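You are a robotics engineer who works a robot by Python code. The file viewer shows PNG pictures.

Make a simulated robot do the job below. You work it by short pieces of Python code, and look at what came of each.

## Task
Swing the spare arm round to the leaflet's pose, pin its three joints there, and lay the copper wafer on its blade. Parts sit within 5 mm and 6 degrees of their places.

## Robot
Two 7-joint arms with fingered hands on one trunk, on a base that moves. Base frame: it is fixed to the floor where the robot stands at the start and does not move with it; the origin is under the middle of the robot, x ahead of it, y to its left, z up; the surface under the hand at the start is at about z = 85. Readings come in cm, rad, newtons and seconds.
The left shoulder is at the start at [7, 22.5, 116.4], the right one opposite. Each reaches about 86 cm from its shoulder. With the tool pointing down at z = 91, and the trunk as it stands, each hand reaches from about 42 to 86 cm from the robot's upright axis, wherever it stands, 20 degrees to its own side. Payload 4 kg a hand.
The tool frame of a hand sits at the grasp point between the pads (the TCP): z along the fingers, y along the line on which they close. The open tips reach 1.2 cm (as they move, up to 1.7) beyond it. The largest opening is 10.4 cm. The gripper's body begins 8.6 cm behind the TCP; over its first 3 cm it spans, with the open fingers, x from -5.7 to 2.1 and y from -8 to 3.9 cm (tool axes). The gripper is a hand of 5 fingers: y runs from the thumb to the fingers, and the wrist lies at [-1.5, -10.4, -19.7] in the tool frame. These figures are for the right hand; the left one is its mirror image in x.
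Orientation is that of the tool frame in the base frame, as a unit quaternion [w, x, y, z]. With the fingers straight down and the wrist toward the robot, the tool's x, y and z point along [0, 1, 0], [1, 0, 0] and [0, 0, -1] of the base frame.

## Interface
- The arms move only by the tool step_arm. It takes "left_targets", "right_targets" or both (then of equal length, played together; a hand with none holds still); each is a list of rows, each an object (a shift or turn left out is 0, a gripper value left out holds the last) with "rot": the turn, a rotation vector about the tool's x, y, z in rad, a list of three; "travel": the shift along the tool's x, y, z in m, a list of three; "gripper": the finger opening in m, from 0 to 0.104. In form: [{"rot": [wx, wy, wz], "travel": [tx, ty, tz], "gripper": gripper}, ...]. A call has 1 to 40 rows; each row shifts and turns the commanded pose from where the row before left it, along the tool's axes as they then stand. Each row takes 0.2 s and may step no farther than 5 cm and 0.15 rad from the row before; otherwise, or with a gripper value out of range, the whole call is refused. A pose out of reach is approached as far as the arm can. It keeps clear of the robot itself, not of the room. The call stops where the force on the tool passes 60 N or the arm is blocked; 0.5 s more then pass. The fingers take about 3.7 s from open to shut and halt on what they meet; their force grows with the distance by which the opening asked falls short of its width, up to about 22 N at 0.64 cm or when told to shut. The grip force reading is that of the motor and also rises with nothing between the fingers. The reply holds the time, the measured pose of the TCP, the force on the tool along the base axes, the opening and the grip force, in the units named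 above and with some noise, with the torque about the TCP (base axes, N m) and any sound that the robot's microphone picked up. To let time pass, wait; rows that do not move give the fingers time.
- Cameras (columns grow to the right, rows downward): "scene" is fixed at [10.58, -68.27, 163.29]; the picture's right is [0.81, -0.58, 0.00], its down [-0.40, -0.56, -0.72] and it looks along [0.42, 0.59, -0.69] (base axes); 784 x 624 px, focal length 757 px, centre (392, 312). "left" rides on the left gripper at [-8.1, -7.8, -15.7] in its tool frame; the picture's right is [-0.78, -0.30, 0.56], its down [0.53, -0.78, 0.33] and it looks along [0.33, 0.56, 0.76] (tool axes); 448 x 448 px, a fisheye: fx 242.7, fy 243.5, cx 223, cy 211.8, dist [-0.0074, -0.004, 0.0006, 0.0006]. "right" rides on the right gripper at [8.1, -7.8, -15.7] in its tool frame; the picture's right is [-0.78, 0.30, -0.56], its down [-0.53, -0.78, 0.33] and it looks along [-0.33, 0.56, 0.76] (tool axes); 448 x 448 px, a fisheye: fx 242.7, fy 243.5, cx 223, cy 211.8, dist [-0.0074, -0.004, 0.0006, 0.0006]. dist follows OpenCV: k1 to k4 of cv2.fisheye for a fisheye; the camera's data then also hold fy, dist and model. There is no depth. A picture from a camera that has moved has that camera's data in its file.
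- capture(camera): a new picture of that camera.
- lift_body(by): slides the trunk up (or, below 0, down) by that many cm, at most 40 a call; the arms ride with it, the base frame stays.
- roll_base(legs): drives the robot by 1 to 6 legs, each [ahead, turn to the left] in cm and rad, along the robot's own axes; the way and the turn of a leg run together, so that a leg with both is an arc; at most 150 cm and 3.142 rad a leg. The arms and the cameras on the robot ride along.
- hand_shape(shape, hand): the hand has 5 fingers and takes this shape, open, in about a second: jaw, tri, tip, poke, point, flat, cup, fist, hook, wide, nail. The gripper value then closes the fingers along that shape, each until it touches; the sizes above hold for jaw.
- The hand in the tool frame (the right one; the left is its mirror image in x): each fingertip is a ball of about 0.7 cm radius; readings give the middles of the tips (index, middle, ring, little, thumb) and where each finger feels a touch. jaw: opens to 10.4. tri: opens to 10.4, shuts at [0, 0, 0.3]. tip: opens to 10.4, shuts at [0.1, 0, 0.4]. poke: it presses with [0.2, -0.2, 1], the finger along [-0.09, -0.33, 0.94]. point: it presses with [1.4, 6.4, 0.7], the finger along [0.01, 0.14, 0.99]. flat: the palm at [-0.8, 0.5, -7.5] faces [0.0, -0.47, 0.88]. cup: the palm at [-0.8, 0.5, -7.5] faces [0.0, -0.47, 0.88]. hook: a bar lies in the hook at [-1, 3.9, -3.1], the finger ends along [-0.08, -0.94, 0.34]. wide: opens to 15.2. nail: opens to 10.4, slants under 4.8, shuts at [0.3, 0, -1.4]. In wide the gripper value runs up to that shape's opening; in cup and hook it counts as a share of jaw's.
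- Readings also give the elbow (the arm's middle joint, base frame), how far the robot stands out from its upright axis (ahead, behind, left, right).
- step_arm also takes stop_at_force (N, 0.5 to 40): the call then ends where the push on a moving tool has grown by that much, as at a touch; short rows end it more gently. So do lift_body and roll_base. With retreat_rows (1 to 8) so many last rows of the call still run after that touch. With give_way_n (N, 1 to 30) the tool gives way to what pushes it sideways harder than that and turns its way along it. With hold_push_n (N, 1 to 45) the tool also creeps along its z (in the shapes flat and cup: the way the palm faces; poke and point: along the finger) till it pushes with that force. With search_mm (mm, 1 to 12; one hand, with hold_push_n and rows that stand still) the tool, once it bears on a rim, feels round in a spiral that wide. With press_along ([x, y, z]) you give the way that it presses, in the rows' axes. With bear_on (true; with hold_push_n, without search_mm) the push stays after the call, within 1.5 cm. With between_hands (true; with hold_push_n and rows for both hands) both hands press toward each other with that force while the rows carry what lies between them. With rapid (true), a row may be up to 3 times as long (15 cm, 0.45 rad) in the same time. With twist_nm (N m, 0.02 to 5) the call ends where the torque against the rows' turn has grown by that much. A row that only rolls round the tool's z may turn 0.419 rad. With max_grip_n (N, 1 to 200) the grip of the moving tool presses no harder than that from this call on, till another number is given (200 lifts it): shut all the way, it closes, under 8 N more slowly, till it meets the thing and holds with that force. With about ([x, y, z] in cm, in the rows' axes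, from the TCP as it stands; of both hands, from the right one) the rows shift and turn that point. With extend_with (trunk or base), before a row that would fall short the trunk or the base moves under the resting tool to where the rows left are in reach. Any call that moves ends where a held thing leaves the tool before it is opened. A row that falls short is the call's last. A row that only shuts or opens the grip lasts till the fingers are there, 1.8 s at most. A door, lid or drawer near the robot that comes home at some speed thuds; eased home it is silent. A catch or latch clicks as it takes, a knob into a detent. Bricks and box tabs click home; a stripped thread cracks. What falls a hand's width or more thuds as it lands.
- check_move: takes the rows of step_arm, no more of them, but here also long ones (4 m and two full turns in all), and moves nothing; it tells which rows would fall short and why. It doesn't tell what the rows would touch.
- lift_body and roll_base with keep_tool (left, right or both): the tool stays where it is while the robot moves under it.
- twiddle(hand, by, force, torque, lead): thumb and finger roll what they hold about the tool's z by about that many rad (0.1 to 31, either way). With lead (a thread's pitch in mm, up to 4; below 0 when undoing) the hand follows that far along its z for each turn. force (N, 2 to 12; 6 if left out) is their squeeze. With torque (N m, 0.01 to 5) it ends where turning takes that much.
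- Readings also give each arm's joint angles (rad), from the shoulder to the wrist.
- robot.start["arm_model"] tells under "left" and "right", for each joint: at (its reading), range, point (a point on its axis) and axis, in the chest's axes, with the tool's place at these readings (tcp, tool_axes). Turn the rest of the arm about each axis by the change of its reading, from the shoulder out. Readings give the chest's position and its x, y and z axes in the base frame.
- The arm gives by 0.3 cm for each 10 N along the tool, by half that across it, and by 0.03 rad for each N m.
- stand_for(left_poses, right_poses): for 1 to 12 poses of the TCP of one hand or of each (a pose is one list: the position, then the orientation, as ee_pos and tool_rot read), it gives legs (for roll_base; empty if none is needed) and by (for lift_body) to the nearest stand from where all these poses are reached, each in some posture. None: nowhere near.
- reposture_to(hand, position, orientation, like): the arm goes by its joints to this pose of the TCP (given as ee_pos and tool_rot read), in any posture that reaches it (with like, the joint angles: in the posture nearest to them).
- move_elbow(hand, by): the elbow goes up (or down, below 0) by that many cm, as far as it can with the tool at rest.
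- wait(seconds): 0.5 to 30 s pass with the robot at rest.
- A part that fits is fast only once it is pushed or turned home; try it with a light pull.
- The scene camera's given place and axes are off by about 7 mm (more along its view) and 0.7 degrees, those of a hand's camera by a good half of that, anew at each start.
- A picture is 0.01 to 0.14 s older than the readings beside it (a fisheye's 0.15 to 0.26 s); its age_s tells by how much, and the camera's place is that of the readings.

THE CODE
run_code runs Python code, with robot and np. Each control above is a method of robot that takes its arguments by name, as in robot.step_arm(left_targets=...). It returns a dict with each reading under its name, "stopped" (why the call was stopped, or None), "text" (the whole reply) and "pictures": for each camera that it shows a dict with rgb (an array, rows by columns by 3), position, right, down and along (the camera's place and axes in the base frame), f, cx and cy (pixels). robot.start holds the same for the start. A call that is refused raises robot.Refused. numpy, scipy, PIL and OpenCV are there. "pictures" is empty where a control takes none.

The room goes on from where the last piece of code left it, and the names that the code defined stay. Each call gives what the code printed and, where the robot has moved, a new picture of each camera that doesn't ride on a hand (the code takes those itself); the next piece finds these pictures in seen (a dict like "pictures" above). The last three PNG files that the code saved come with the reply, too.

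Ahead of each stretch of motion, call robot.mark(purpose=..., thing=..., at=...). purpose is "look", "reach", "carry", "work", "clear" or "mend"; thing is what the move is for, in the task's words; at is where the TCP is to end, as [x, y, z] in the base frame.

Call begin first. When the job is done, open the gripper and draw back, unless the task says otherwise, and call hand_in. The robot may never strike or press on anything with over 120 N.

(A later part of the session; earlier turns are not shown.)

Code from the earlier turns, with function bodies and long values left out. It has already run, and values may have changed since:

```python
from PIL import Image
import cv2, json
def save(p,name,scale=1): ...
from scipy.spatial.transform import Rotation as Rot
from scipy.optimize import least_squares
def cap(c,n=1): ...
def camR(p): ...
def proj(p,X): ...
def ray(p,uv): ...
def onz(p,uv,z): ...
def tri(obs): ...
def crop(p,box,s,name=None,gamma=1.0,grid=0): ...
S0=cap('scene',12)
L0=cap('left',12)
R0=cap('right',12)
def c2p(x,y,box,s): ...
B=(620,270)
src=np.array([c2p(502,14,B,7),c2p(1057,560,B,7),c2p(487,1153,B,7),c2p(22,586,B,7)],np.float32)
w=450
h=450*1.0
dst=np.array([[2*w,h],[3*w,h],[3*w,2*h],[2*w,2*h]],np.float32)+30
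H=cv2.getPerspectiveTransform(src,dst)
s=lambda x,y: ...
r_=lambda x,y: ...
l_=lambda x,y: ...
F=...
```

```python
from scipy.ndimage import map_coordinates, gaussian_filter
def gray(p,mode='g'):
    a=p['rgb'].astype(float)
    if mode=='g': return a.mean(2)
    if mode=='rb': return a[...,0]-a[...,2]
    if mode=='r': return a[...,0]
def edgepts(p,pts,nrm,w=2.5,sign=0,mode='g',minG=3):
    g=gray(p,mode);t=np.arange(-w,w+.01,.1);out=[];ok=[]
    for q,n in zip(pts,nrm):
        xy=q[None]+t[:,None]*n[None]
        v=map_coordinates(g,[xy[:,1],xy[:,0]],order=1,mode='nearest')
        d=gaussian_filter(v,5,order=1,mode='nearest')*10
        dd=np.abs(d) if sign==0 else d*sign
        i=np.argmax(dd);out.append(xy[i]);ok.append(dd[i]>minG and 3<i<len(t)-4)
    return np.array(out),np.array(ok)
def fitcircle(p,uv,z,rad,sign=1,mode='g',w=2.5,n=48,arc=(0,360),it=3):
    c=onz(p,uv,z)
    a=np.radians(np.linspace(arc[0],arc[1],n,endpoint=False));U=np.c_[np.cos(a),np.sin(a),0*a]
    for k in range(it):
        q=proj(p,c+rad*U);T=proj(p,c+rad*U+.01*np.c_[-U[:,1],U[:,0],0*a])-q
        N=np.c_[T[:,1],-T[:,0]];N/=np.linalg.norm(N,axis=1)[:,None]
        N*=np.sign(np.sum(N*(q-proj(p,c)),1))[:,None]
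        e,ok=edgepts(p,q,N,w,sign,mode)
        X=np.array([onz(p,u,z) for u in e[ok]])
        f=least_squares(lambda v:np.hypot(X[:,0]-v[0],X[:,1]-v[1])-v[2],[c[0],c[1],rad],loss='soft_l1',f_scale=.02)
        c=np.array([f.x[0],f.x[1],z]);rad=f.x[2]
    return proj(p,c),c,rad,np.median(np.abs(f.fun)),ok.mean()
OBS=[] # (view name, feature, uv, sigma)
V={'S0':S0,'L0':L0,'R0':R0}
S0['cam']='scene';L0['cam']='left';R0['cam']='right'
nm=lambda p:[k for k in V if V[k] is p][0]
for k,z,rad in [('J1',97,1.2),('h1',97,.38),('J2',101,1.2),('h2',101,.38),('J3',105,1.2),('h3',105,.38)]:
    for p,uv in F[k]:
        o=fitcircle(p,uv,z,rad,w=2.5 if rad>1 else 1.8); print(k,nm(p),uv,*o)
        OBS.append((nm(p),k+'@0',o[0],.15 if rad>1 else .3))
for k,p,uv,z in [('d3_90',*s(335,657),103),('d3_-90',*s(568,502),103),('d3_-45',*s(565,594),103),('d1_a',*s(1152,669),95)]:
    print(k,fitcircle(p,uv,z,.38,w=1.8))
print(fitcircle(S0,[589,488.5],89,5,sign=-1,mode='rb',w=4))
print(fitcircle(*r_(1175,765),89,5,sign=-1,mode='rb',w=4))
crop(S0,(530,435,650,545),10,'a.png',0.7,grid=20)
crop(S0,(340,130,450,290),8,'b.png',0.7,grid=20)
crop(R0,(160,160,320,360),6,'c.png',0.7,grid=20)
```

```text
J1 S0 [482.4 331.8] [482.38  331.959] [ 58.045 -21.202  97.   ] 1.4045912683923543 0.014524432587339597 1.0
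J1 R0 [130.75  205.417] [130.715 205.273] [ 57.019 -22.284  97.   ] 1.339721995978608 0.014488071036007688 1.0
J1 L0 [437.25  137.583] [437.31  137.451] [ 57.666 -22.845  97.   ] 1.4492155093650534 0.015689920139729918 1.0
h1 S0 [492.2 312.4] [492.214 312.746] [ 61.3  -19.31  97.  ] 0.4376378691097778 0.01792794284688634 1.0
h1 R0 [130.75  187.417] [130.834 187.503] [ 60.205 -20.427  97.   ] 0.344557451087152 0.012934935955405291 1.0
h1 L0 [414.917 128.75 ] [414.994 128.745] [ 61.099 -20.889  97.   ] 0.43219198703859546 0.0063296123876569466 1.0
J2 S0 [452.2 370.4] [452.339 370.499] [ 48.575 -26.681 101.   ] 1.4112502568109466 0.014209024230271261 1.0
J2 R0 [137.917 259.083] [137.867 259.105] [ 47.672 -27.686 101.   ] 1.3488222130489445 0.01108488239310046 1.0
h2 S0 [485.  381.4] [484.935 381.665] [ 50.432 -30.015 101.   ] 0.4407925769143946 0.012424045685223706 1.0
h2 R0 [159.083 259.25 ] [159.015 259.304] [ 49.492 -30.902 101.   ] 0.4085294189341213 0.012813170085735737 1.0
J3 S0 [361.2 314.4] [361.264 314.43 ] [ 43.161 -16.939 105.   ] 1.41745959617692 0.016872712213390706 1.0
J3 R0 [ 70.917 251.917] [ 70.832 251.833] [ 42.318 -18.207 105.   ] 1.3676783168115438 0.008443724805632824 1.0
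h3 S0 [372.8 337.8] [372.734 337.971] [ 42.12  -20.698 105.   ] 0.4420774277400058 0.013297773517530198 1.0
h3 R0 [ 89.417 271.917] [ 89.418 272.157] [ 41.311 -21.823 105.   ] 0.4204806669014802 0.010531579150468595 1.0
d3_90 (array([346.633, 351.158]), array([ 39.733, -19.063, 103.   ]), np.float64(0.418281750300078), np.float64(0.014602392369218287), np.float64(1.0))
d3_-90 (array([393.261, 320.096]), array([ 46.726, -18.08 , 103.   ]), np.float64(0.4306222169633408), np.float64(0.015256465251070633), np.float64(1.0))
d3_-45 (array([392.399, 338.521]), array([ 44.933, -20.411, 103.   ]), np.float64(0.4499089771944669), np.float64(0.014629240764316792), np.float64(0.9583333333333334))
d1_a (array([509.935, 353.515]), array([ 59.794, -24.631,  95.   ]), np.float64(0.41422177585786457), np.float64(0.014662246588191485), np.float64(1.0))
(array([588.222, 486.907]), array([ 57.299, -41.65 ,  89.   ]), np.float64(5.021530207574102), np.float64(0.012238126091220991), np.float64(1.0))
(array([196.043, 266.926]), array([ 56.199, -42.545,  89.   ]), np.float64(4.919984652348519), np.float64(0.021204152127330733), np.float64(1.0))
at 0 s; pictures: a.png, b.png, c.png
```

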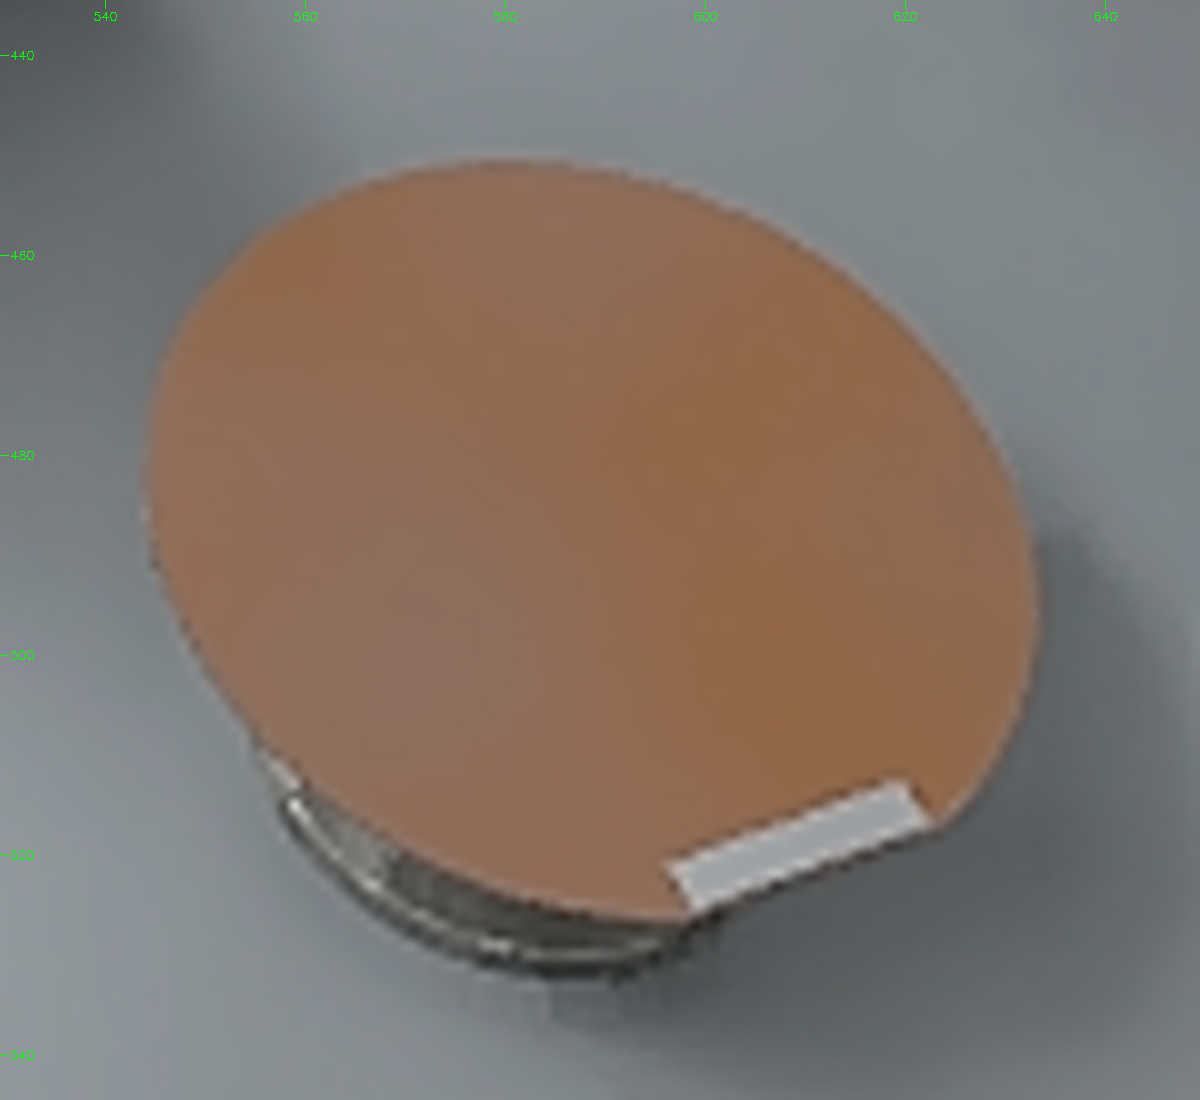

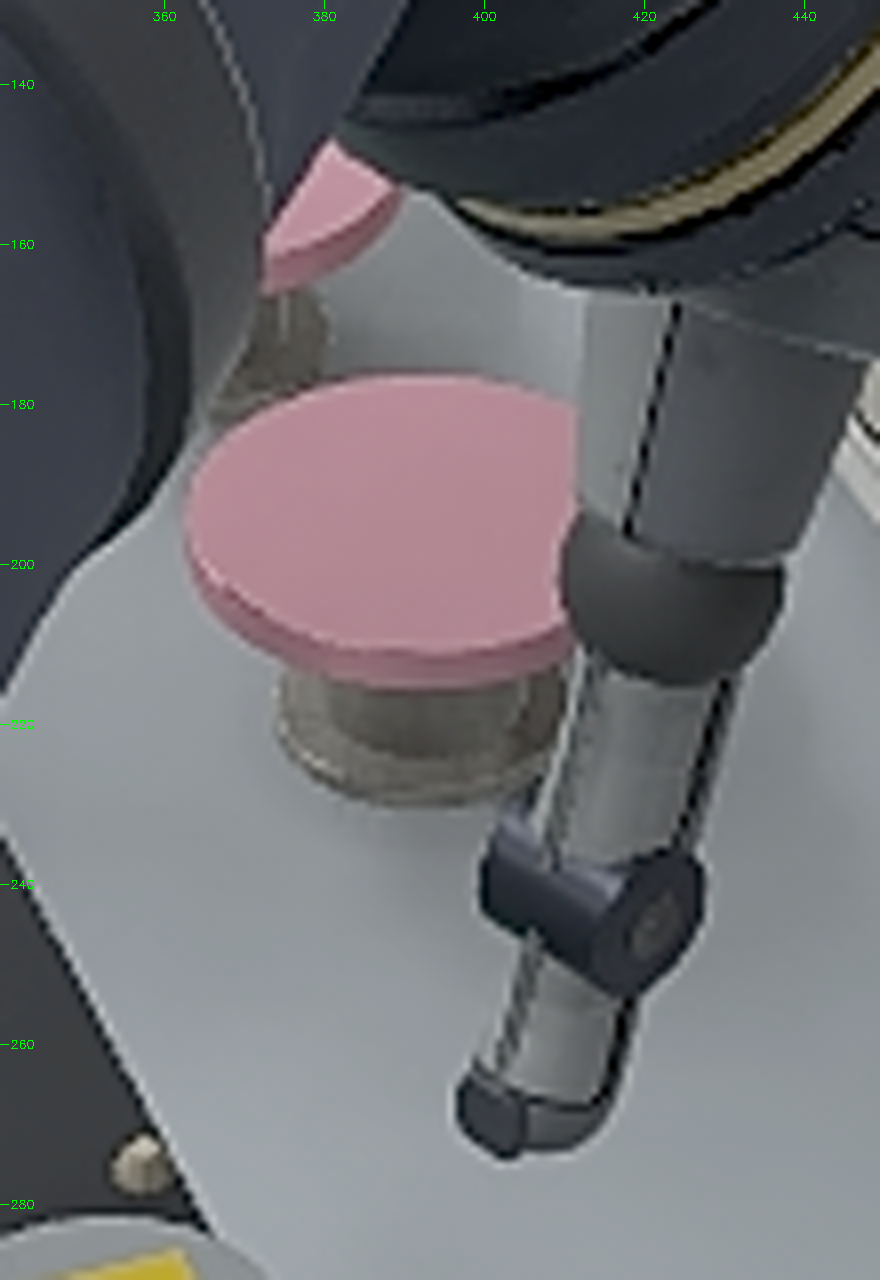

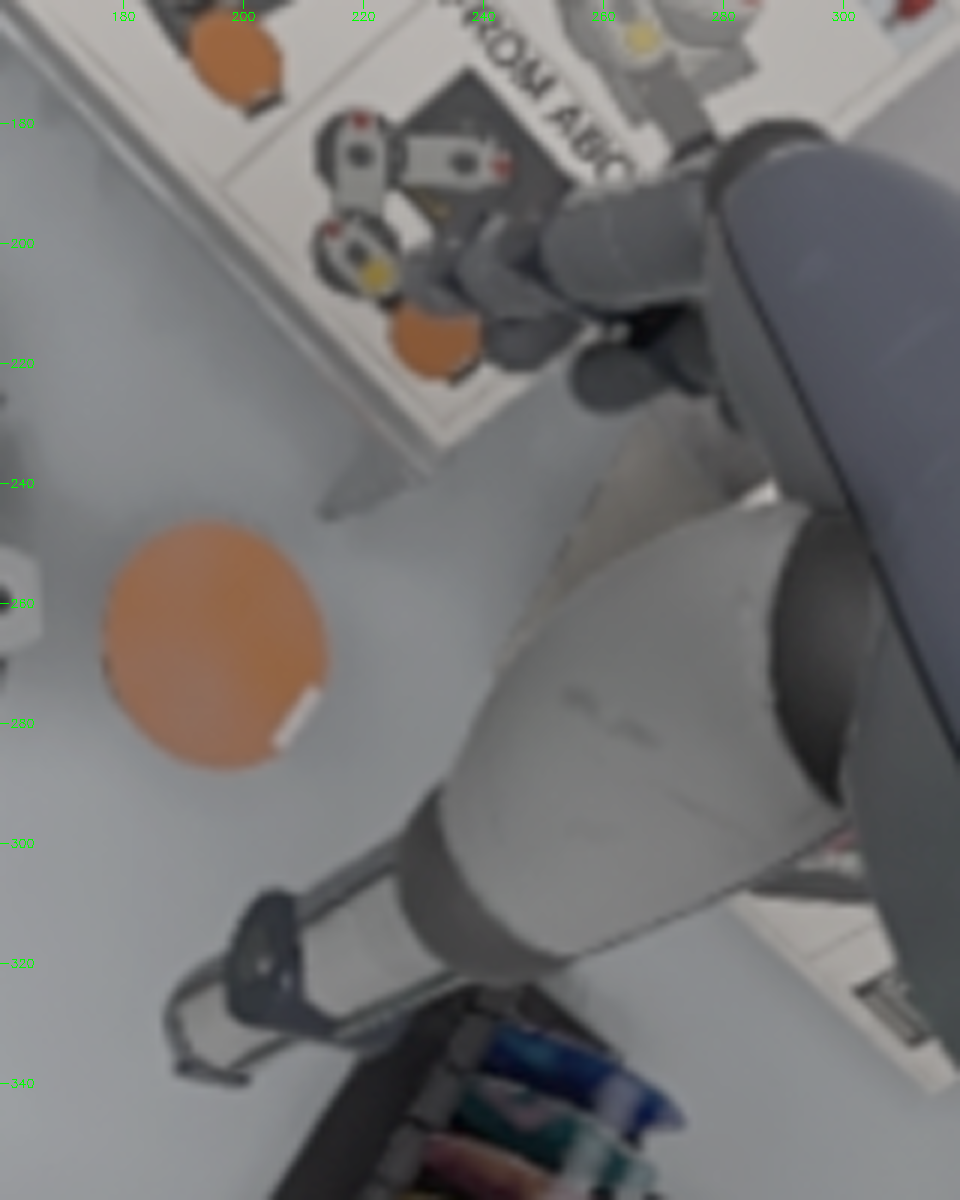

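```python
crop(R0,(100,10,340,250),5,'a.png',1,grid=20)
crop(L0,(220,0,448,150),6,'b.png',1,grid=20)
crop(R0,(0,0,170,150),7,'c.png',1,grid=20)
r=robot.capture(camera='right'); print(r.keys()); print(r['text'])
```

```text
dict_keys(['stopped', 'text', 'taken', 'pictures'])
taken
at 0 s; pictures: a.png, b.png, c.png
```

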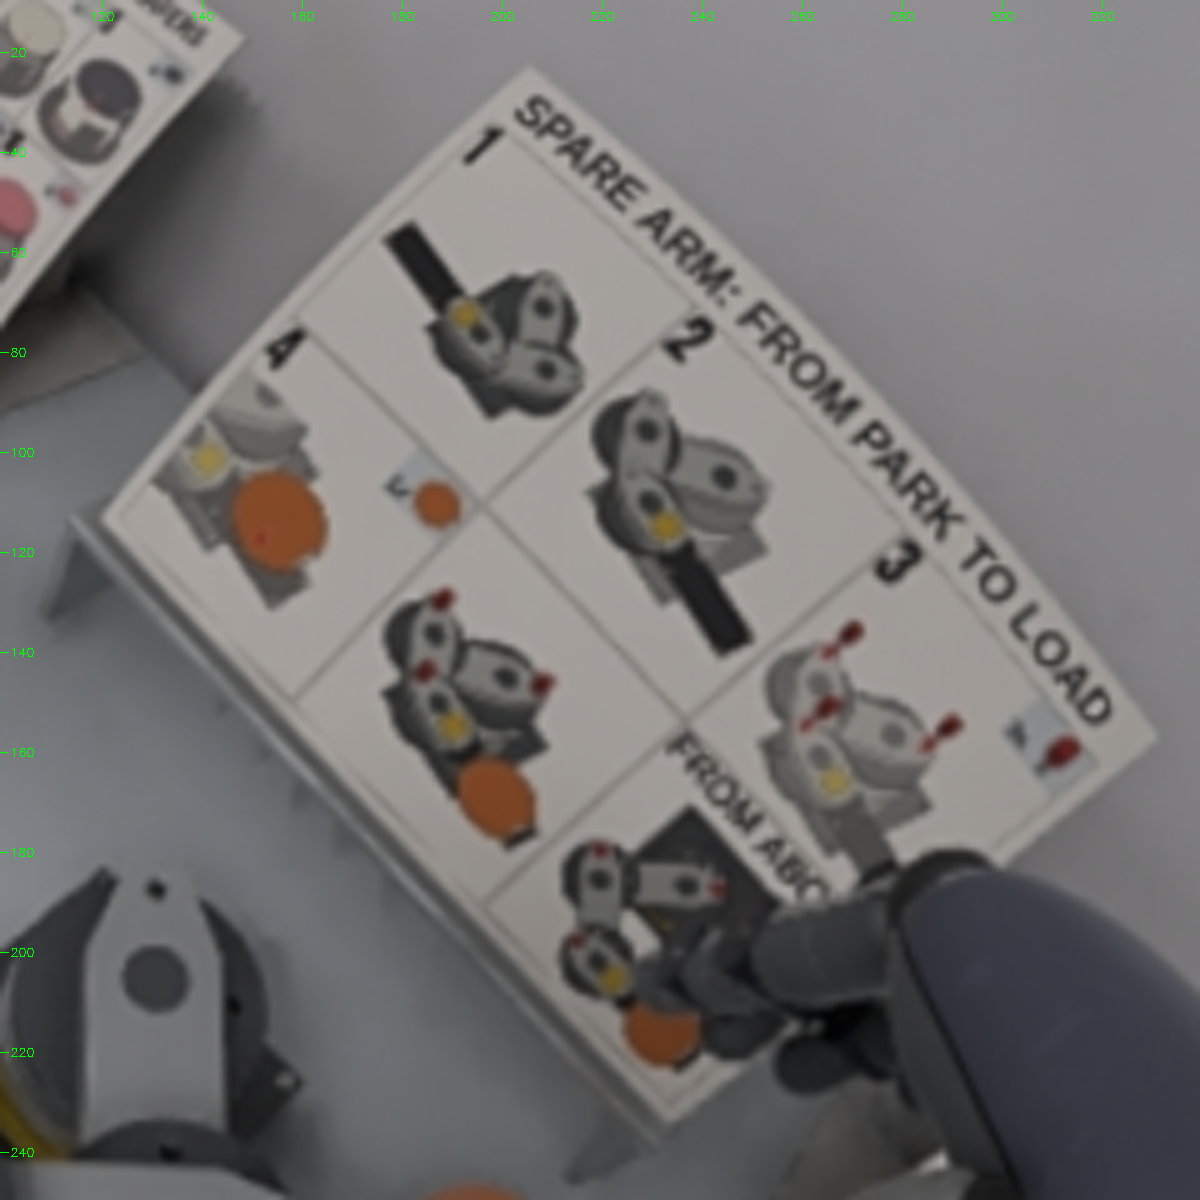

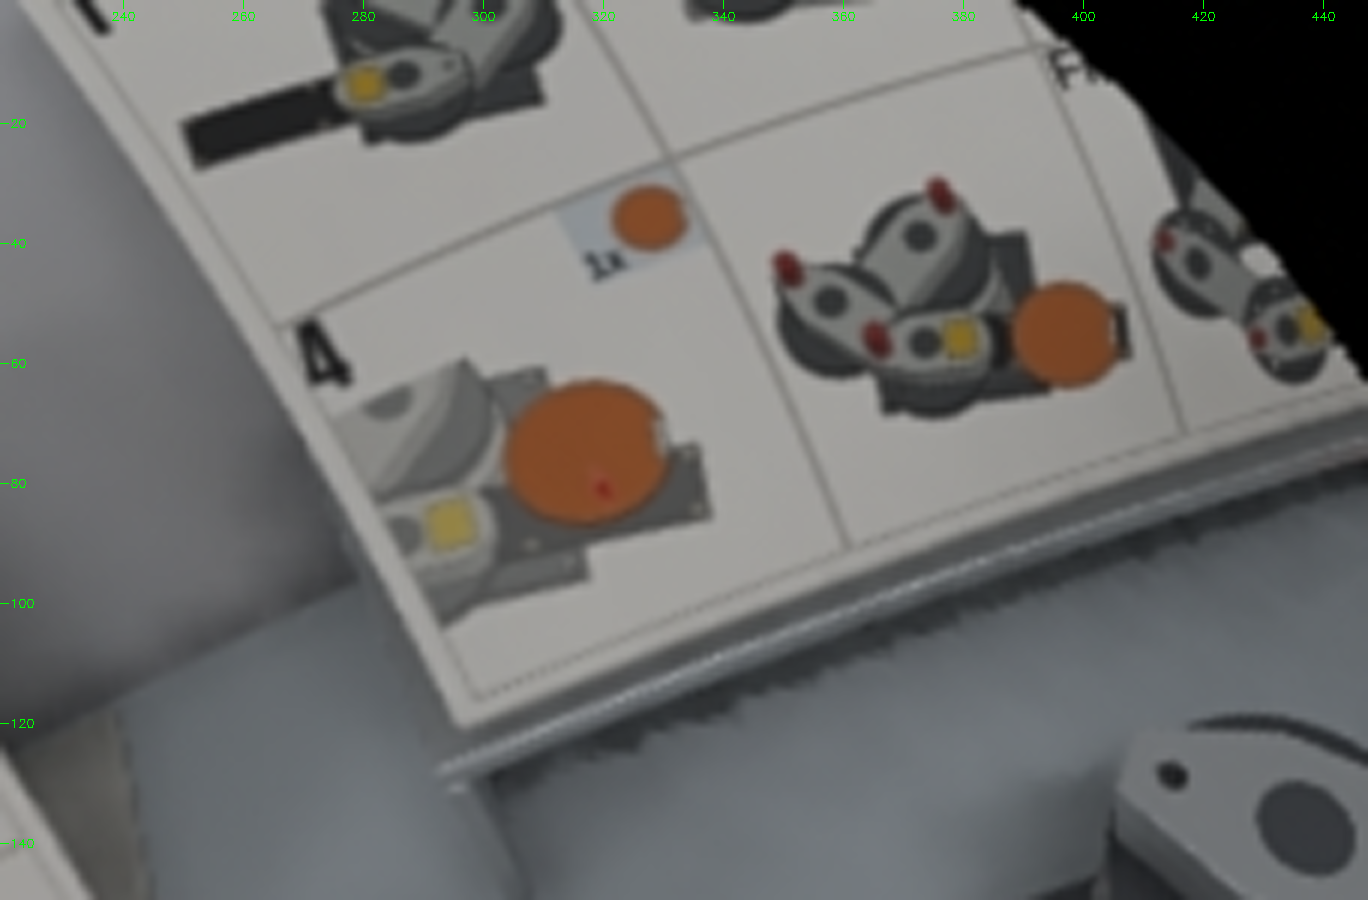

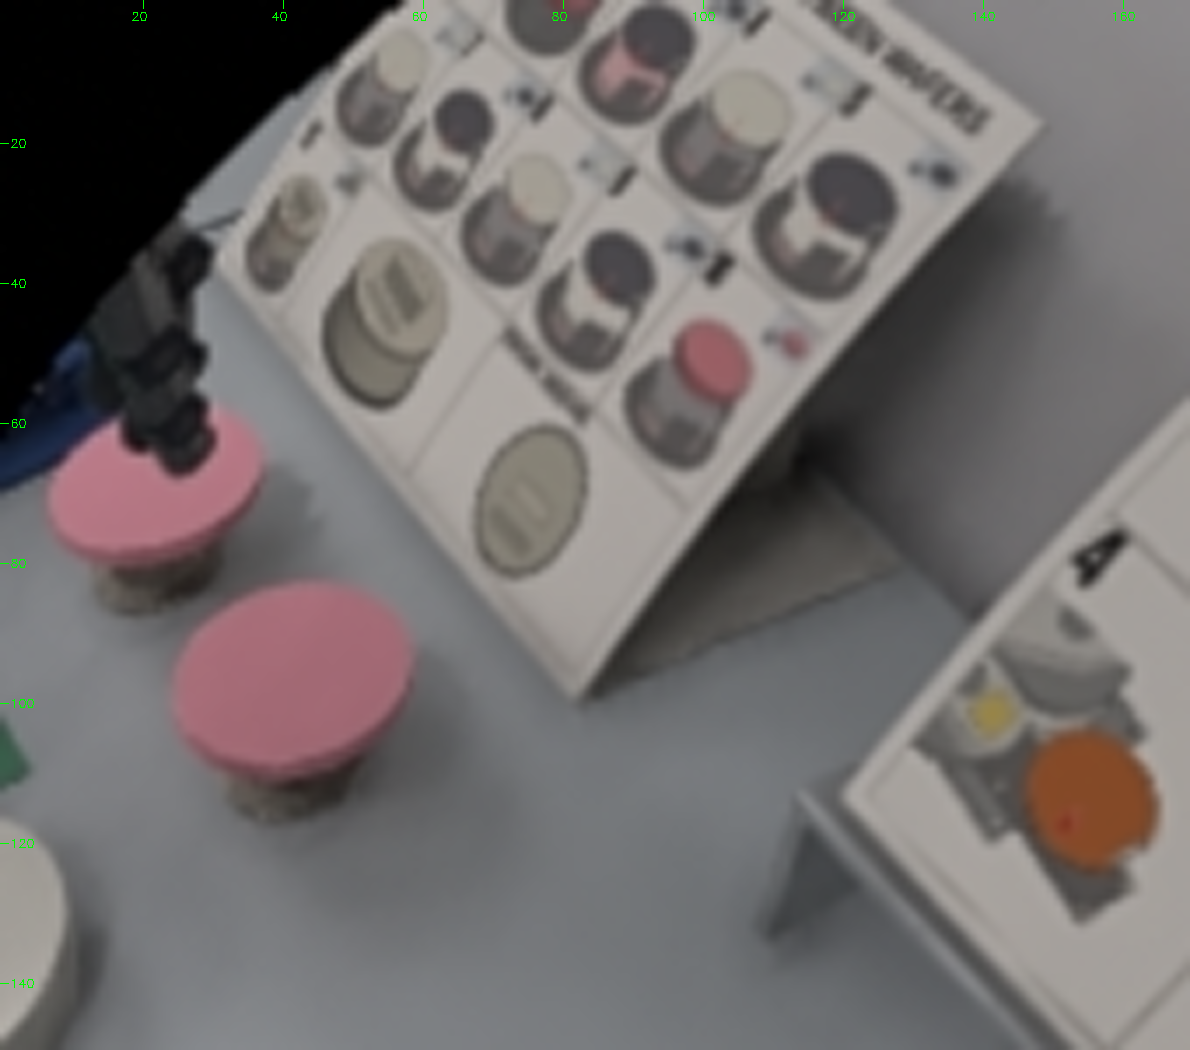

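```python
from scipy.ndimage import label, binary_dilation
def blob(p,uv,kind,R=14):
    a=p['rgb'].astype(float);u,v=int(round(uv[0])),int(round(uv[1]))
    if not(3<u<a.shape[1]-4 and 3<v<a.shape[0]-4): return None
    x0,y0=max(u-R,0),max(v-R,0);w=a[y0:v+R+1,x0:u+R+1]
    sc={'o':w[...,0]-w[...,2],'y':(w[...,0]+w[...,1])/2-w[...,2]-np.maximum(0,w[...,0]-w[...,1]-25)*3,'r':w[...,0]-w[...,1],'w':w.mean(2),'k':-w.mean(2)}[kind]
    cu,cv=u-x0,v-y0
    sub=sc[cv-2:cv+3,cu-2:cu+3];i=np.unravel_index(np.argmax(sub),sub.shape);cv+=i[0]-2;cu+=i[1]-2
    pk=sc[cv,cu];bg=np.percentile(sc,30)
    if pk-bg<20: return None
    m=sc>(pk+bg)/2;lb,n=label(m);m=lb==lb[cv,cu]
    if m[0].any() or m[-1].any() or m[:,0].any() or m[:,-1].any(): return None
    wt=np.clip(((sc-bg)/(pk-bg)-.25)/.5,0,1)*binary_dilation(m,iterations=1)
    yy,xx=np.mgrid[:m.shape[0],:m.shape[1]]
    return np.array([(wt*xx).sum()/wt.sum()+x0,(wt*yy).sum()/wt.sum()+y0])
ra=lambda x,y:('R0',c2p(x,y,(100,10),5));lb_=lambda x,y:('L0',c2p(x,y,(220,0),6));sc_=lambda x,y:('S0',c2p(x,y,(530,80),5));rc=lambda x,y:('R0',c2p(x,y,(0,0),7))
sa=lambda x,y:('S0',c2p(x,y,(620,270),7))
N=lambda t:(nm(t[0]),t[1])
LM={'o1':('o',[ra(437,504),lb_(650,218),sc_(418,652)]),'o5':('o',[ra(497,797),lb_(1065,335),sc_(497,1158)]),'o4':('o',[ra(280,520),lb_(585,450)]),
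'ly1':('y',[ra(466,314),lb_(366,84),sc_(463,315)]),'ly2':('y',[ra(667,525),sc_(770,610)]),'ly3':('y',[ra(835,781),sc_(1092,1025)]),'ly4':('y',[ra(208,459),lb_(450,523)]),
'ly5':('y',[ra(454,726),lb_(960,338),sc_(433,1035)]),'ly6':('y',[ra(613,979),sa(335,762)]),
'scrFR':('w',[N(s(1321,977)),N(r_(941,516))]),'scrNL':('w',[N(r_(485,485)),N(l_(782,719))]),'scrNR':('w',[N(s(850,1127))]),'scrFL':('w',[N(l_(624,335))]),
'yel@0':('y',[N(s(365,385)),N(r_(345,573))]),'pin1':('r',[N(l_(220,1234))]),'pin2':('r',[N(l_(390,1194))])}
OBS=[o for o in OBS if o[1][:1] in 'Jh']
for k,(kind,os) in LM.items():
    if k.startswith('pin'): continue
    for v,uv in os:
        b=blob(V[v],uv,kind,{'w':5,'o':22,'y':22 if k=='yel@0' else 10}[kind]); print(k,v,uv,b)
        OBS.append((v,k,uv if b is None else b,.6 if b is None else .25))
for k,os in {'g1':[ra(482,501),lb_(672,158),sc_(485,642)],'g2':[ra(686,719),sc_(810,965)],'g3':[ra(294,698),lb_(849,548),sc_(190,1028)],
 'cBR':[ra(668,1124),sa(497,1222)],'cTL':[ra(530,65),('S0',np.array([641.3,47.5]))],'l2TR':[rc(1043,122),('S0',np.array([567.5,60.3])),('L0',np.array([176.5,61.3]))],
 'l2BR':[rc(577,703),('S0',np.array([467,217.5])),('L0',np.array([248.3,171.3]))]}.items():
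    for v,uv in os: OBS.append((v,k,uv,.6))
for k in ['pegA','pegB','pegC']:
    for p,uv in F[k]: OBS.append((nm(p),k+'@0',uv,.7))
OBS.append(('L0','pegD@0',l_(526,1218)[1],.5))
OBS+=[('S0','d3_90@0',np.array([346.633,351.158]),.2),('S0','d3_-90@0',np.array([393.261,320.096]),.2),('S0','d3_-45@0',np.array([392.399,338.521]),.2),('R0','d3_90@0',r_(432,851)[1],.4),('R0','d3_-90@0',r_(533,590)[1],.6),
 ('S0','d1_a',np.array([509.935,353.515]),.2),('R0','d1_a',r_(880,427)[1],.6),('S0','waf',np.array([588.222,486.907]),.3),('R0','waf',np.array([196.043,266.926]),.2)]
for k in ['d3_90@0','d3_-90@0','d3_-45@0']:
    o=[o for o in OBS if o[1]==k and o[0]=='S0'][0]; d=onz(S0,o[2],103)-np.array([43.161,-16.939,103]); print(k,np.degrees(np.arctan2(d[1],d[0]))+180-120,np.hypot(*d[:2]))
```

```text
o1 R0 [187.  110.4] [187.111 110.402]
o1 L0 [327.917  35.917] [327.677  35.864]
o1 S0 [613.2 210. ] [613.116 209.815]
o5 R0 [199. 169.] [198.679 168.996]
o5 L0 [397.083  55.417] [396.902  55.347]
o5 S0 [629.  311.2] [628.534 310.613]
o4 R0 [155.6 113.6] [155.193 113.528]
o4 L0 [317.083  74.583] [317.048  75.125]
ly1 R0 [192.8  72.4] [192.741  72.465]
ly1 L0 [280.583  13.583] [280.437  13.639]
ly1 S0 [622.2 142.6] [622.111 142.797]
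ly2 R0 [233.  114.6] [232.807 114.807]
ly2 S0 [683.6 201.6] [683.784 201.638]
ly3 R0 [266.6 165.8] [266.602 165.856]
ly3 S0 [748.  284.6] [747.964 284.609]
ly4 R0 [141.2 101.4] [141.4   101.501]
ly4 L0 [294.583  86.75 ] [294.671  86.885]
ly5 R0 [190.4 154.8] [190.387 154.756]
ly5 L0 [379.583  55.917] [379.593  55.894]
ly5 S0 [616.2 286.6] [616.122 286.391]
ly6 R0 [222.2 205.4] [222.272 205.395]
ly6 S0 [667.429 378.429] [667.458 378.328]
scrFR S0 [543.8 415. ] [543.92  414.922]
scrFR R0 [156.417 225.583] None
scrNL R0 [ 80.417 220.417] [ 80.332 220.31 ]
scrNL L0 [409.917 219.417] [409.925 219.605]
scrNR S0 [449.6 445. ] [448.996 446.924]
scrFL L0 [383.583 155.417] [383.561 155.696]
yel@0 S0 [352.6 296.6] [352.327 296.513]
yel@0 R0 [ 57.083 235.083] [ 56.658 235.269]
d3_90@0 -88.1175115020942 4.046252585456586
d3_-90@0 42.00498827357171 3.738472302249151
d3_-45@0 -3.1632770334976783 3.905781360450694
at 0 s; pictures: none, as the robot has not moved
```

```python
ren={'d3_90@0':'d3_-90@0','d3_-90@0':'d3_45@0','d3_-45@0':'d3_0@0','d1_a':'d1_-45@0'}
OBS=[(v,ren.get(k,k),uv,sg) for v,k,uv,sg in OBS]
OBS=[(v,k,np.array([449.6,445.]) if k=='scrNR' else uv,sg) for v,k,uv,sg in OBS]
U=lambda a:np.array([np.cos(np.radians(a)),np.sin(np.radians(a)),0])
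PR={'bx':(57.3,5),'by':(-22,5),'psi':(165,10),'L':(11,1),'rh':(3.8,.5),'z1':(97,3),'dz':(4,1),'t':(2,.5),'sw':(6.7,1),'sw2':(6.7,1),'zs':(86,1.),'yel':(2.7,1),'pa':(6.6,1),'pw':(2,1),'pc':(16.5,2),'pw2':(2.3,1),'zp':(-1.5,2)}
for i,q in enumerate([45,-90,-45]): PR[f'q{i+1}@0']=(q,5)
for c,sp,sr in [('scene',.7,.7),('left',.4,.4),('right',.4,.4)]:
    for i in range(3): PR[f'{c}_t{i}']=(0,sp*(1.5 if i==2 else 1)*.8);PR[f'{c}_r{i}']=(0,sr*.8)
M={k:v[0] for k,v in PR.items()}
def chain(m,q):
    a1=m['psi']+q[0];a2=a1+q[1];a3=a2+q[2];Z=np.array([0,0,1.])
    J1=np.array([m['bx'],m['by'],m['z1']]);J2=J1+m['L']*U(a1)+Z*m['dz'];J3=J2+m['L']*U(a2)+Z*m.get('dz2',m['dz'])
    return [J1,J2,J3],[a1,a2,a3]
def feat(m,k):
    Z=np.array([0,0,1.])
    if k+'.x' in m: return np.array([m[k+'.x'],m[k+'.y'],m[k+'.z']])
    if k.startswith('scr'):
        return np.array([m['bx'],m['by'],m['zs']])+U(m['psi'])*m['sw']*(1 if k[3]=='N' else -1)+U(m['psi']+90)*m['sw2']*(1 if k[4]=='R' else -1)
    if '@' not in k: return None
    n,st=k.split('@');J,a=chain(m,[m[f'q{i}@{st}'] for i in (1,2,3)])
    if n[0]=='J': return J[int(n[1])-1]
    if n[0]=='h': i=int(n[1])-1;return J[i]-m['rh']*U(a[i])
    if n[0]=='d': i=int(n[1])-1;return J[i]-m['rh']*U(([m['psi']]+a)[i]+float(n[3:]))-Z*m['t']
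    if n=='yel': return J[2]+m['yel']*U(a[2])
    if n[:3]=='peg':
        u,w={'A':(m['pa'],-m['pw']),'B':(m['pa'],m['pw']),'C':(m['pc'],-m['pw2']),'D':(m['pc'],m['pw2'])}[n[3]]
        return J[2]+u*U(a[2])+w*U(a[2]+90)+Z*m['zp']
def cal(p,m=None,v=None):
    m=M if m is None else m;c=p['cam'];R=camR(p);u_,_,vt=np.linalg.svd(R);R=u_@vt
    t=np.array([m[f'{c}_t{i}']+m.get(f'{v}_t{i}',0) for i in range(3)]);w=np.radians([m[f'{c}_r{i}']+m.get(f'{v}_r{i}',0) for i in range(3)])
    R2=cv2.Rodrigues(w)[0].T@R;q=dict(p);q['position']=np.array(p['position'])+t@R;q['right'],q['down'],q['along']=R2
    return q
C=lambda v:cal(V[v],M,v)
EXTRA=[]
def solve(verbose=True):
    global M,SD
    for v,p in V.items():
        if p['cam']!='scene' and f'{v}_t0' not in PR and any(o[0]==v for o in OBS):
            for i in range(3): PR[f'{v}_t{i}']=(0,.04);PR[f'{v}_r{i}']=(0,.06)
    for k,v in PR.items(): M.setdefault(k,v[0])
    for k in set(o[1] for o in OBS):
        if feat(M,k) is None:
            X,_=tri([(C(o[0]),o[2]) for o in OBS if o[1]==k])
            for c,x in zip('xyz',X): PR[k+'.'+c]=(x,20);M[k+'.'+c]=x
    keys=list(PR);mu=np.array([PR[k][0] for k in keys]);sg=np.array([PR[k][1] for k in keys])
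    vs=sorted(set(o[0] for o in OBS));G={v:[o for o in OBS if o[0]==v] for v in vs};fs=set(o[1] for o in OBS)
    UV={v:np.array([o[2] for o in G[v]]) for v in vs};SG={v:np.array([o[3] for o in G[v]])[:,None] for v in vs}
    def res(x):
        m=dict(zip(keys,x));X={k:feat(m,k) for k in fs}
        rr=[((proj(cal(V[v],m,v),np.array([X[o[1]] for o in G[v]]))-UV[v])/SG[v]).ravel() for v in vs]
        rr=np.concatenate(rr);rr=np.sign(rr)*np.sqrt(8*(np.sqrt(1+rr**2/4)-1))
        return np.concatenate([rr,(x-mu)/sg]+[np.atleast_1d(e(m)) for e in EXTRA])
    f=least_squares(res,np.array([M[k] for k in keys],float),method='lm' if len(keys)<150 else 'trf',x_scale=np.minimum(sg,1),max_nfev=None if len(keys)<150 else 25)
    M=dict(zip(keys,f.x));SD=dict(zip(keys,np.sqrt(np.diag(np.linalg.inv(f.jac.T@f.jac)))))
    if verbose:
        print('cost',round(2*f.cost,1),'n',2*len(OBS))
        print(', '.join(f'{k}={M[k]:.2f}({SD[k]:.2f})' for k in keys if ('.' not in k or k[:3] in('waf','pin')) and k.split('_')[0] not in V))
        for v,k,uv,sgm in OBS:
            e=proj(C(v),feat(M,k))-uv
            if np.abs(e).max()>3*sgm: print('  out',v,k,e)
solve()
```

```text
cost 41.5 n 156
bx=57.21(0.32), by=-21.89(0.25), psi=164.73(0.26), L=10.92(0.10), rh=3.76(0.04), z1=97.58(0.43), dz=4.16(0.05), t=2.19(0.03), sw=6.65(0.06), sw2=6.64(0.07), zs=86.19(0.52), yel=3.07(0.04), pa=7.33(0.12), pw=2.05(0.05), pc=17.49(0.17), pw2=2.04(0.04), zp=-0.90(0.13), q1@0=45.09(0.22), q2@0=-90.07(0.19), q3@0=-44.95(0.20), scene_t0=-0.57(0.33), scene_r0=-0.43(0.14), scene_t1=-0.42(0.32), scene_r1=0.24(0.19), scene_t2=-0.26(0.62), scene_r2=0.23(0.18), left_t0=0.60(0.25), left_r0=-0.39(0.18), left_t1=0.08(0.24), left_r1=0.27(0.19), left_t2=0.92(0.32), left_r2=-0.24(0.19), right_t0=0.24(0.24), right_r0=0.20(0.17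), right_t1=-0.33(0.23), right_r1=-0.02(0.15), right_t2=-0.83(0.28), right_r2=0.16(0.18), waf.x=56.32(0.34), waf.y=-42.18(0.33), waf.z=89.76(0.50)
at 0 s; pictures: none, as the robot has not moved
```

```python
PR['L']=(11,.03);PR['rh']=(3.8,.02);PR['dz']=(4.2,.03)
for i,q in enumerate([45,-90,-45]): PR[f'q{i+1}@0']=(q,.1)
solve()
def topview(p,c,z,half=10,s=40,ang=0,gamma=.75,grid=True):
    n=int(2*half*s);a=(np.arange(n)+.5)/s-half
    uu,vv=np.meshgrid(a,a)  # picture up = direction ang
    X=np.array([c[0],c[1],z])-vv[...,None]*U(ang)-uu[...,None]*U(ang+90)
    q=proj(p,X).astype(np.float32)
    im=cv2.remap(p['rgb'],q[...,0],q[...,1],cv2.INTER_CUBIC);im=(255*(im/255.)**gamma).astype(np.uint8)
    if grid:
        for i in range(-int(half),int(half)+1):
            for j in range(-int(half),int(half)+1):
                cv2.circle(im,(int((i+half)*s),int((j+half)*s)),2 if i==0 or j==0 else 1,(0,255,0),-1)
    return im
def sv(name,*ims): Image.fromarray(np.hstack(ims)).save(name)
J,A=chain(M,[45,-90,-45]);print(J,A)
sv('a.png',topview(C('S0'),J[1],J[1][2],9,40,A[1]),topview(C('R0'),J[1],J[1][2],9,40,A[1]))
sv('b.png',topview(C('S0'),J[2],J[2][2],9,40,A[2]),topview(C('R0'),J[2],J[2][2],9,40,A[2]))
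def Rdown(yaw):
    y=U(yaw);z=np.array([0,0,-1.]);return Rot.from_matrix(np.c_[np.cross(y,z),y,z])
def qR(q): return Rot.from_quat([q[1],q[2],q[3],q[0]])
def Rq(R): q=R.as_quat();return [float(q[3]),float(q[0]),float(q[1]),float(q[2])]
last=robot.start
CMD={h:(np.array(last[h+'_ee_pos'],float),qR(last[h+'_tool_rot'])) for h in ['left','right']}
def rows(start,poses):
    p,R=start;out=[]
    for t in poses:
        row={'travel':(R.inv().apply(np.array(t[0],float)-p)/100).tolist(),'rot':(R.inv()*t[1]).as_rotvec().tolist()}
        if len(t)>2 and t[2] is not None: row['gripper']=float(t[2])/100
        out.append(row);p,R=np.array(t[0],float),t[1]
    return out
def l2pose(q1,u=2.5,dz=0):
    J,A=chain(M,[q1,-2*q1,0]);return (J[1]+u*U(A[1])+[0,0,dz],Rdown(A[1]-90))
ps=[l2pose(45,dz=8)]+[l2pose(q) for q in np.linspace(45,-45,10)]+[l2pose(-45,dz=10)]
print(robot.check_move(right_targets=rows(CMD['right'],ps))['text'])
def l3pose(q3,u=1.,dz=0):
    J,A=chain(M,[-45,90,q3]);return (J[2]+u*U(A[2])+[0,0,dz],Rdown(A[2]+90))
ps=[l3pose(-45,dz=8)]+[l3pose(q) for q in np.linspace(-45,45,10)]+[l3pose(45,dz=10)]
print(robot.check_move(left_targets=rows(CMD['left'],ps))['text'])
```

```text
cost 42.6 n 156
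bx=57.37(0.26), by=-21.93(0.24), psi=164.76(0.22), L=11.00(0.03), rh=3.79(0.01), z1=97.30(0.28), dz=4.20(0.02), t=2.21(0.02), sw=6.70(0.02), sw2=6.69(0.04), zs=85.83(0.30), yel=3.09(0.03), pa=7.38(0.10), pw=2.07(0.05), pc=17.61(0.09), pw2=2.05(0.04), zp=-0.91(0.12), q1@0=45.01(0.09), q2@0=-90.00(0.08), q3@0=-44.99(0.09), scene_t0=-0.56(0.32), scene_r0=-0.45(0.11), scene_t1=-0.33(0.27), scene_r1=0.28(0.17), scene_t2=-0.69(0.32), scene_r2=0.22(0.16), left_t0=0.52(0.23), left_r0=-0.41(0.18), left_t1=0.10(0.23), left_r1=0.26(0.18), left_t2=1.02(0.29), left_r2=-0.25(0.19), right_t0=0.27(0.23), right_r0=0.21(0.16), right_t1=-0.33(0.23), right_r1=0.01(0.14), right_t2=-0.84(0.28), right_r2=0.16(0.17), waf.x=56.48(0.28), waf.y=-42.38(0.25), waf.z=89.43(0.30)
[array([ 57.366, -21.931,  97.305]), array([ 47.815, -27.392, 101.5  ]), array([ 42.354, -17.841, 105.695])] [np.float64(209.76009816676205), np.float64(119.76009816676205), np.float64(74.76009816676205)]
every row is in reach
right fingertips at the last pose, as now bent (base frame): [[46.4, -8.9, 111.2], [47.8, -8.0, 111.1], [49.3, -7.1, 111.5], [50.7, -6.6, 113.4], [52.7, -18.8, 111.3]]
every row is in reach
left fingertips at the last pose, as now bent (base frame): [[47.5, -20.8, 115.4], [48.1, -19.2, 115.3], [48.6, -17.6, 115.7], [48.7, -16.1, 117.6], [36.4, -17.2, 115.5]]
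at 0 s; pictures: scene, a.png, b.png
```

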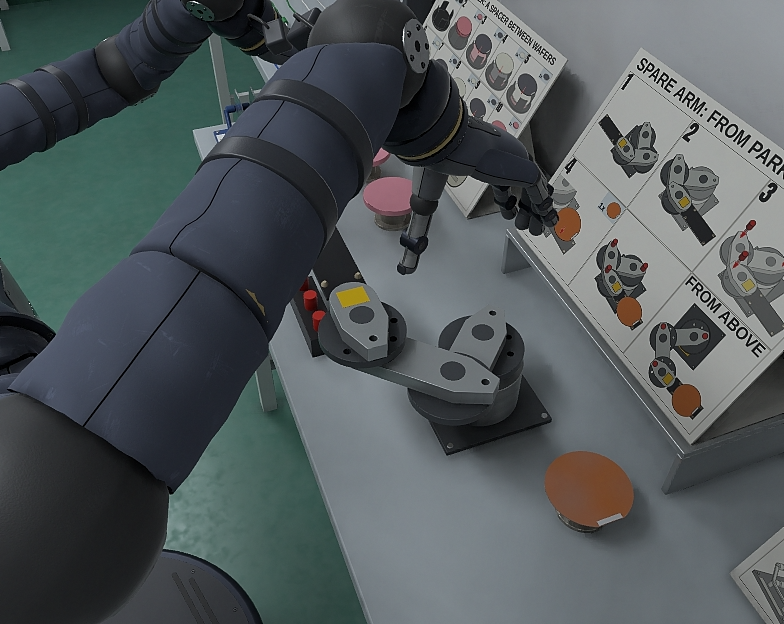

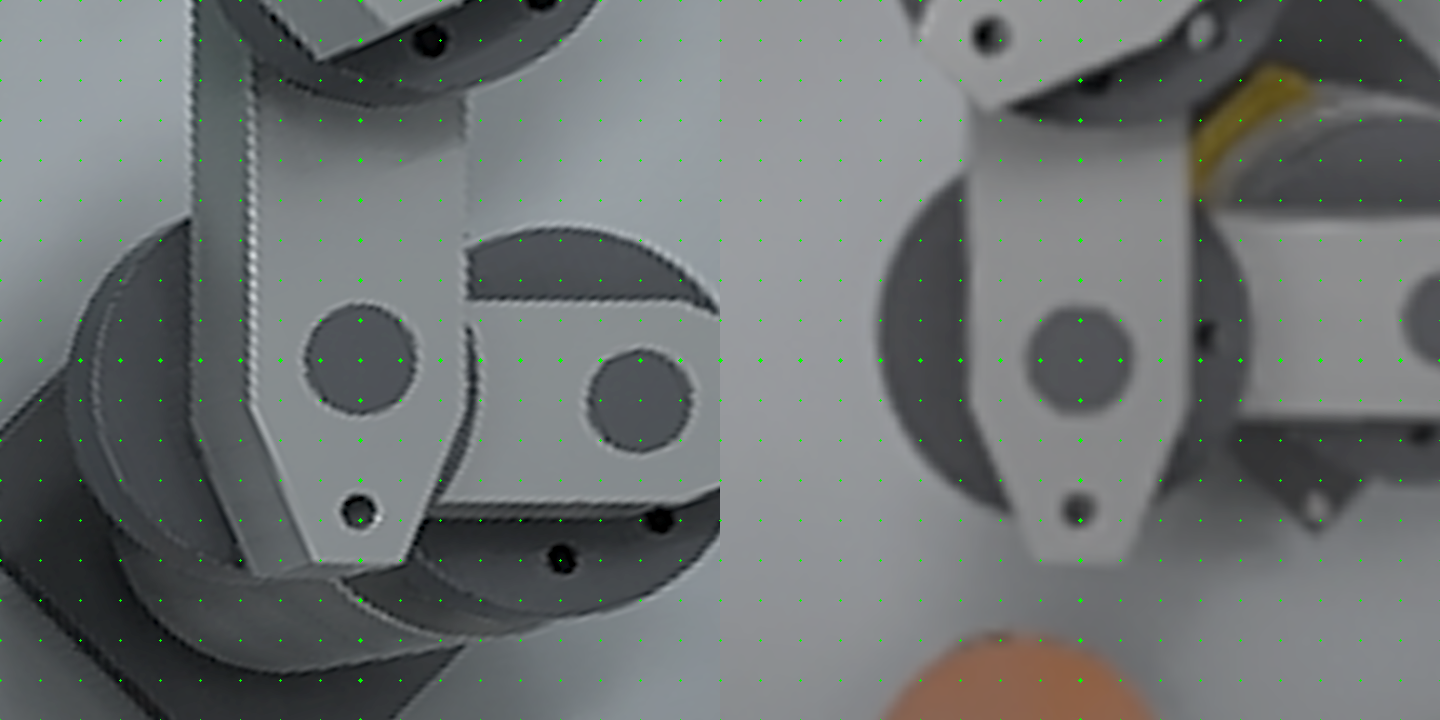

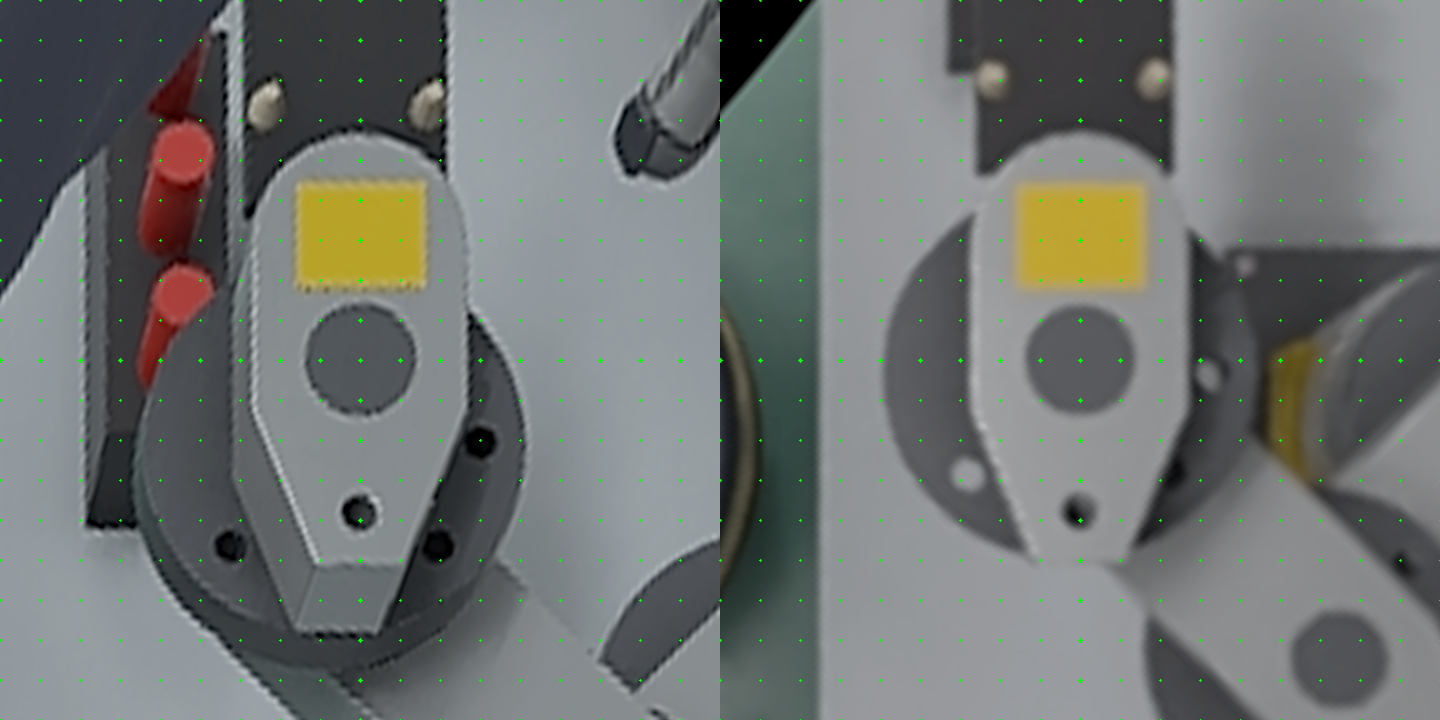

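```python
from scipy.spatial.transform import Slerp
def path(start,wps,v=3.0,w=.11,blend=3.,nmin=3,n=None):
    # smooth path through waypoints (pos,R[,grip]) with rounded corners and eased ends
    Ps=[np.array(start[0],float)]+[np.array(t[0],float) for t in wps];Rs=[start[1]]+[t[1] for t in wps]
    d=[max(np.linalg.norm(Ps[i+1]-Ps[i])/v,(Rs[i].inv()*Rs[i+1]).magnitude()/w,1e-3) for i in range(len(wps))]
    T=np.r_[0,np.cumsum(d)];sl=Slerp(T,Rot.concatenate(Rs));Ps=np.array(Ps)
    lin=lambda t:np.array([np.interp(t,T,Ps[:,k]) for k in range(3)])
    def at(t):
        for i in range(1,len(T)-1):
            b=min(blend/v,d[i-1]/2,d[i]/2)
            if abs(t-T[i])<b:
                u=(t-T[i]+b)/(2*b);return (1-u)**2*lin(T[i]-b)+2*u*(1-u)*Ps[i]+u*u*lin(T[i]+b)
        return lin(t)
    n=n or max(nmin,int(np.ceil(T[-1]+2)))
    sp=np.minimum(1,np.minimum(np.arange(1,n+1),np.arange(n,0,-1))/3);ts=np.minimum(np.cumsum(sp)/sp.sum()*T[-1],T[-1])
    out=[]
    for t in ts:
        i=min(np.searchsorted(T,t-1e-9)-1,len(wps)-1);g=wps[i][2] if len(wps[i])>2 else None
        out.append((at(t),sl(t),g))
    return out
def pose(h,r=None):
    r=r or last;return np.array(r[h+'_ee_pos'],float),qR(r[h+'_tool_rot'])
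def yawof(R): y=R.apply([0,1,0]);return np.degrees(np.arctan2(y[1],y[0]))
LOG=[]
def show(r,hands):
    for ln in r['text'].split('\n'):
        if any(ln.startswith(k) for k in ['trunk','robot x','stands','chest axes']): continue
        if any(ln.startswith(h+'_') for h in ['left','right'] if h not in hands): continue
        print(ln)
def go(left=None,right=None,quiet=False,**kw):
    global last
    a={};hs={h:t for h,t in [('left',left),('right',right)] if t}
    for h,t in hs.items(): a[h+'_targets']=rows(CMD[h],t)
    r=robot.step_arm(**a,**kw);last=r;LOG.append(r)
    if not quiet: show(r,hs)
    for h,t in hs.items():
        p,R=pose(h);print(h,'err',p-t[-1][0],np.degrees((R*t[-1][1].inv()).as_rotvec()),'stopped',r['stopped'])
        CMD[h]=(p,R) if (r['stopped'] or 'hold_push_n' in kw or 'give_way_n' in kw) else (np.array(t[-1][0],float),t[-1][1])
    return r
def mark(p,t,at): robot.mark(purpose=p,thing=t,at=[round(float(x),1) for x in at])
CMD={h:(np.array(robot.start['arm_model'][h]['tcp'])*0+np.array(last[h+'_ee_pos']),Rdown(0)) for h in CMD}
mark('reach','spare arm',l2pose(45)[0])
r=go(right=path(CMD['right'],[(*l2pose(45,dz=6),8.0)]))
print(r['pictures'].keys())
def view(name,c,n=6):
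    p=cap(c,n);p['cam']=c
    if c!='scene': p['tool']=pose(c)
    V[name]=p;return p
view('R1','right');view('S1','scene')
save(V['R1'],'a.png',2)
```

```text
time: 2.0
right_ee_pos: [46.65, -25.37, 107.42]
right_tool_rot: [-0.001, 0.501, 0.865, 0.0]
right_wrist_force: [-0.1, -0.2, 0.1]
right_torque: [0.0, 0.0, 0.01]
right_width: 8.16
right_grip_force: 0.1
right_shape: jaw
right_fingertips: [[0.61, 4.65, 0.43], [-1.03, 4.63, 0.45], [-2.72, 4.8, -0.03], [-4.27, 4.89, -1.52], [-0.01, -4.85, 0.29]]
right_joint angles: [-0.321, 2.087, 0.456, 2.135, 1.859, -0.756, 0.29]
right_elbow: [14.13, -50.71, 132.0]
right joints allow a turn about the tool's z of: [2.443, -2.967]
chest position: [0.16, -0.06, 116.34]
right err [ 0.076 -0.148 -0.08 ] [0.058 0.099 0.082] stopped None
dict_keys([])
at 2 s; pictures: scene, a.png
```

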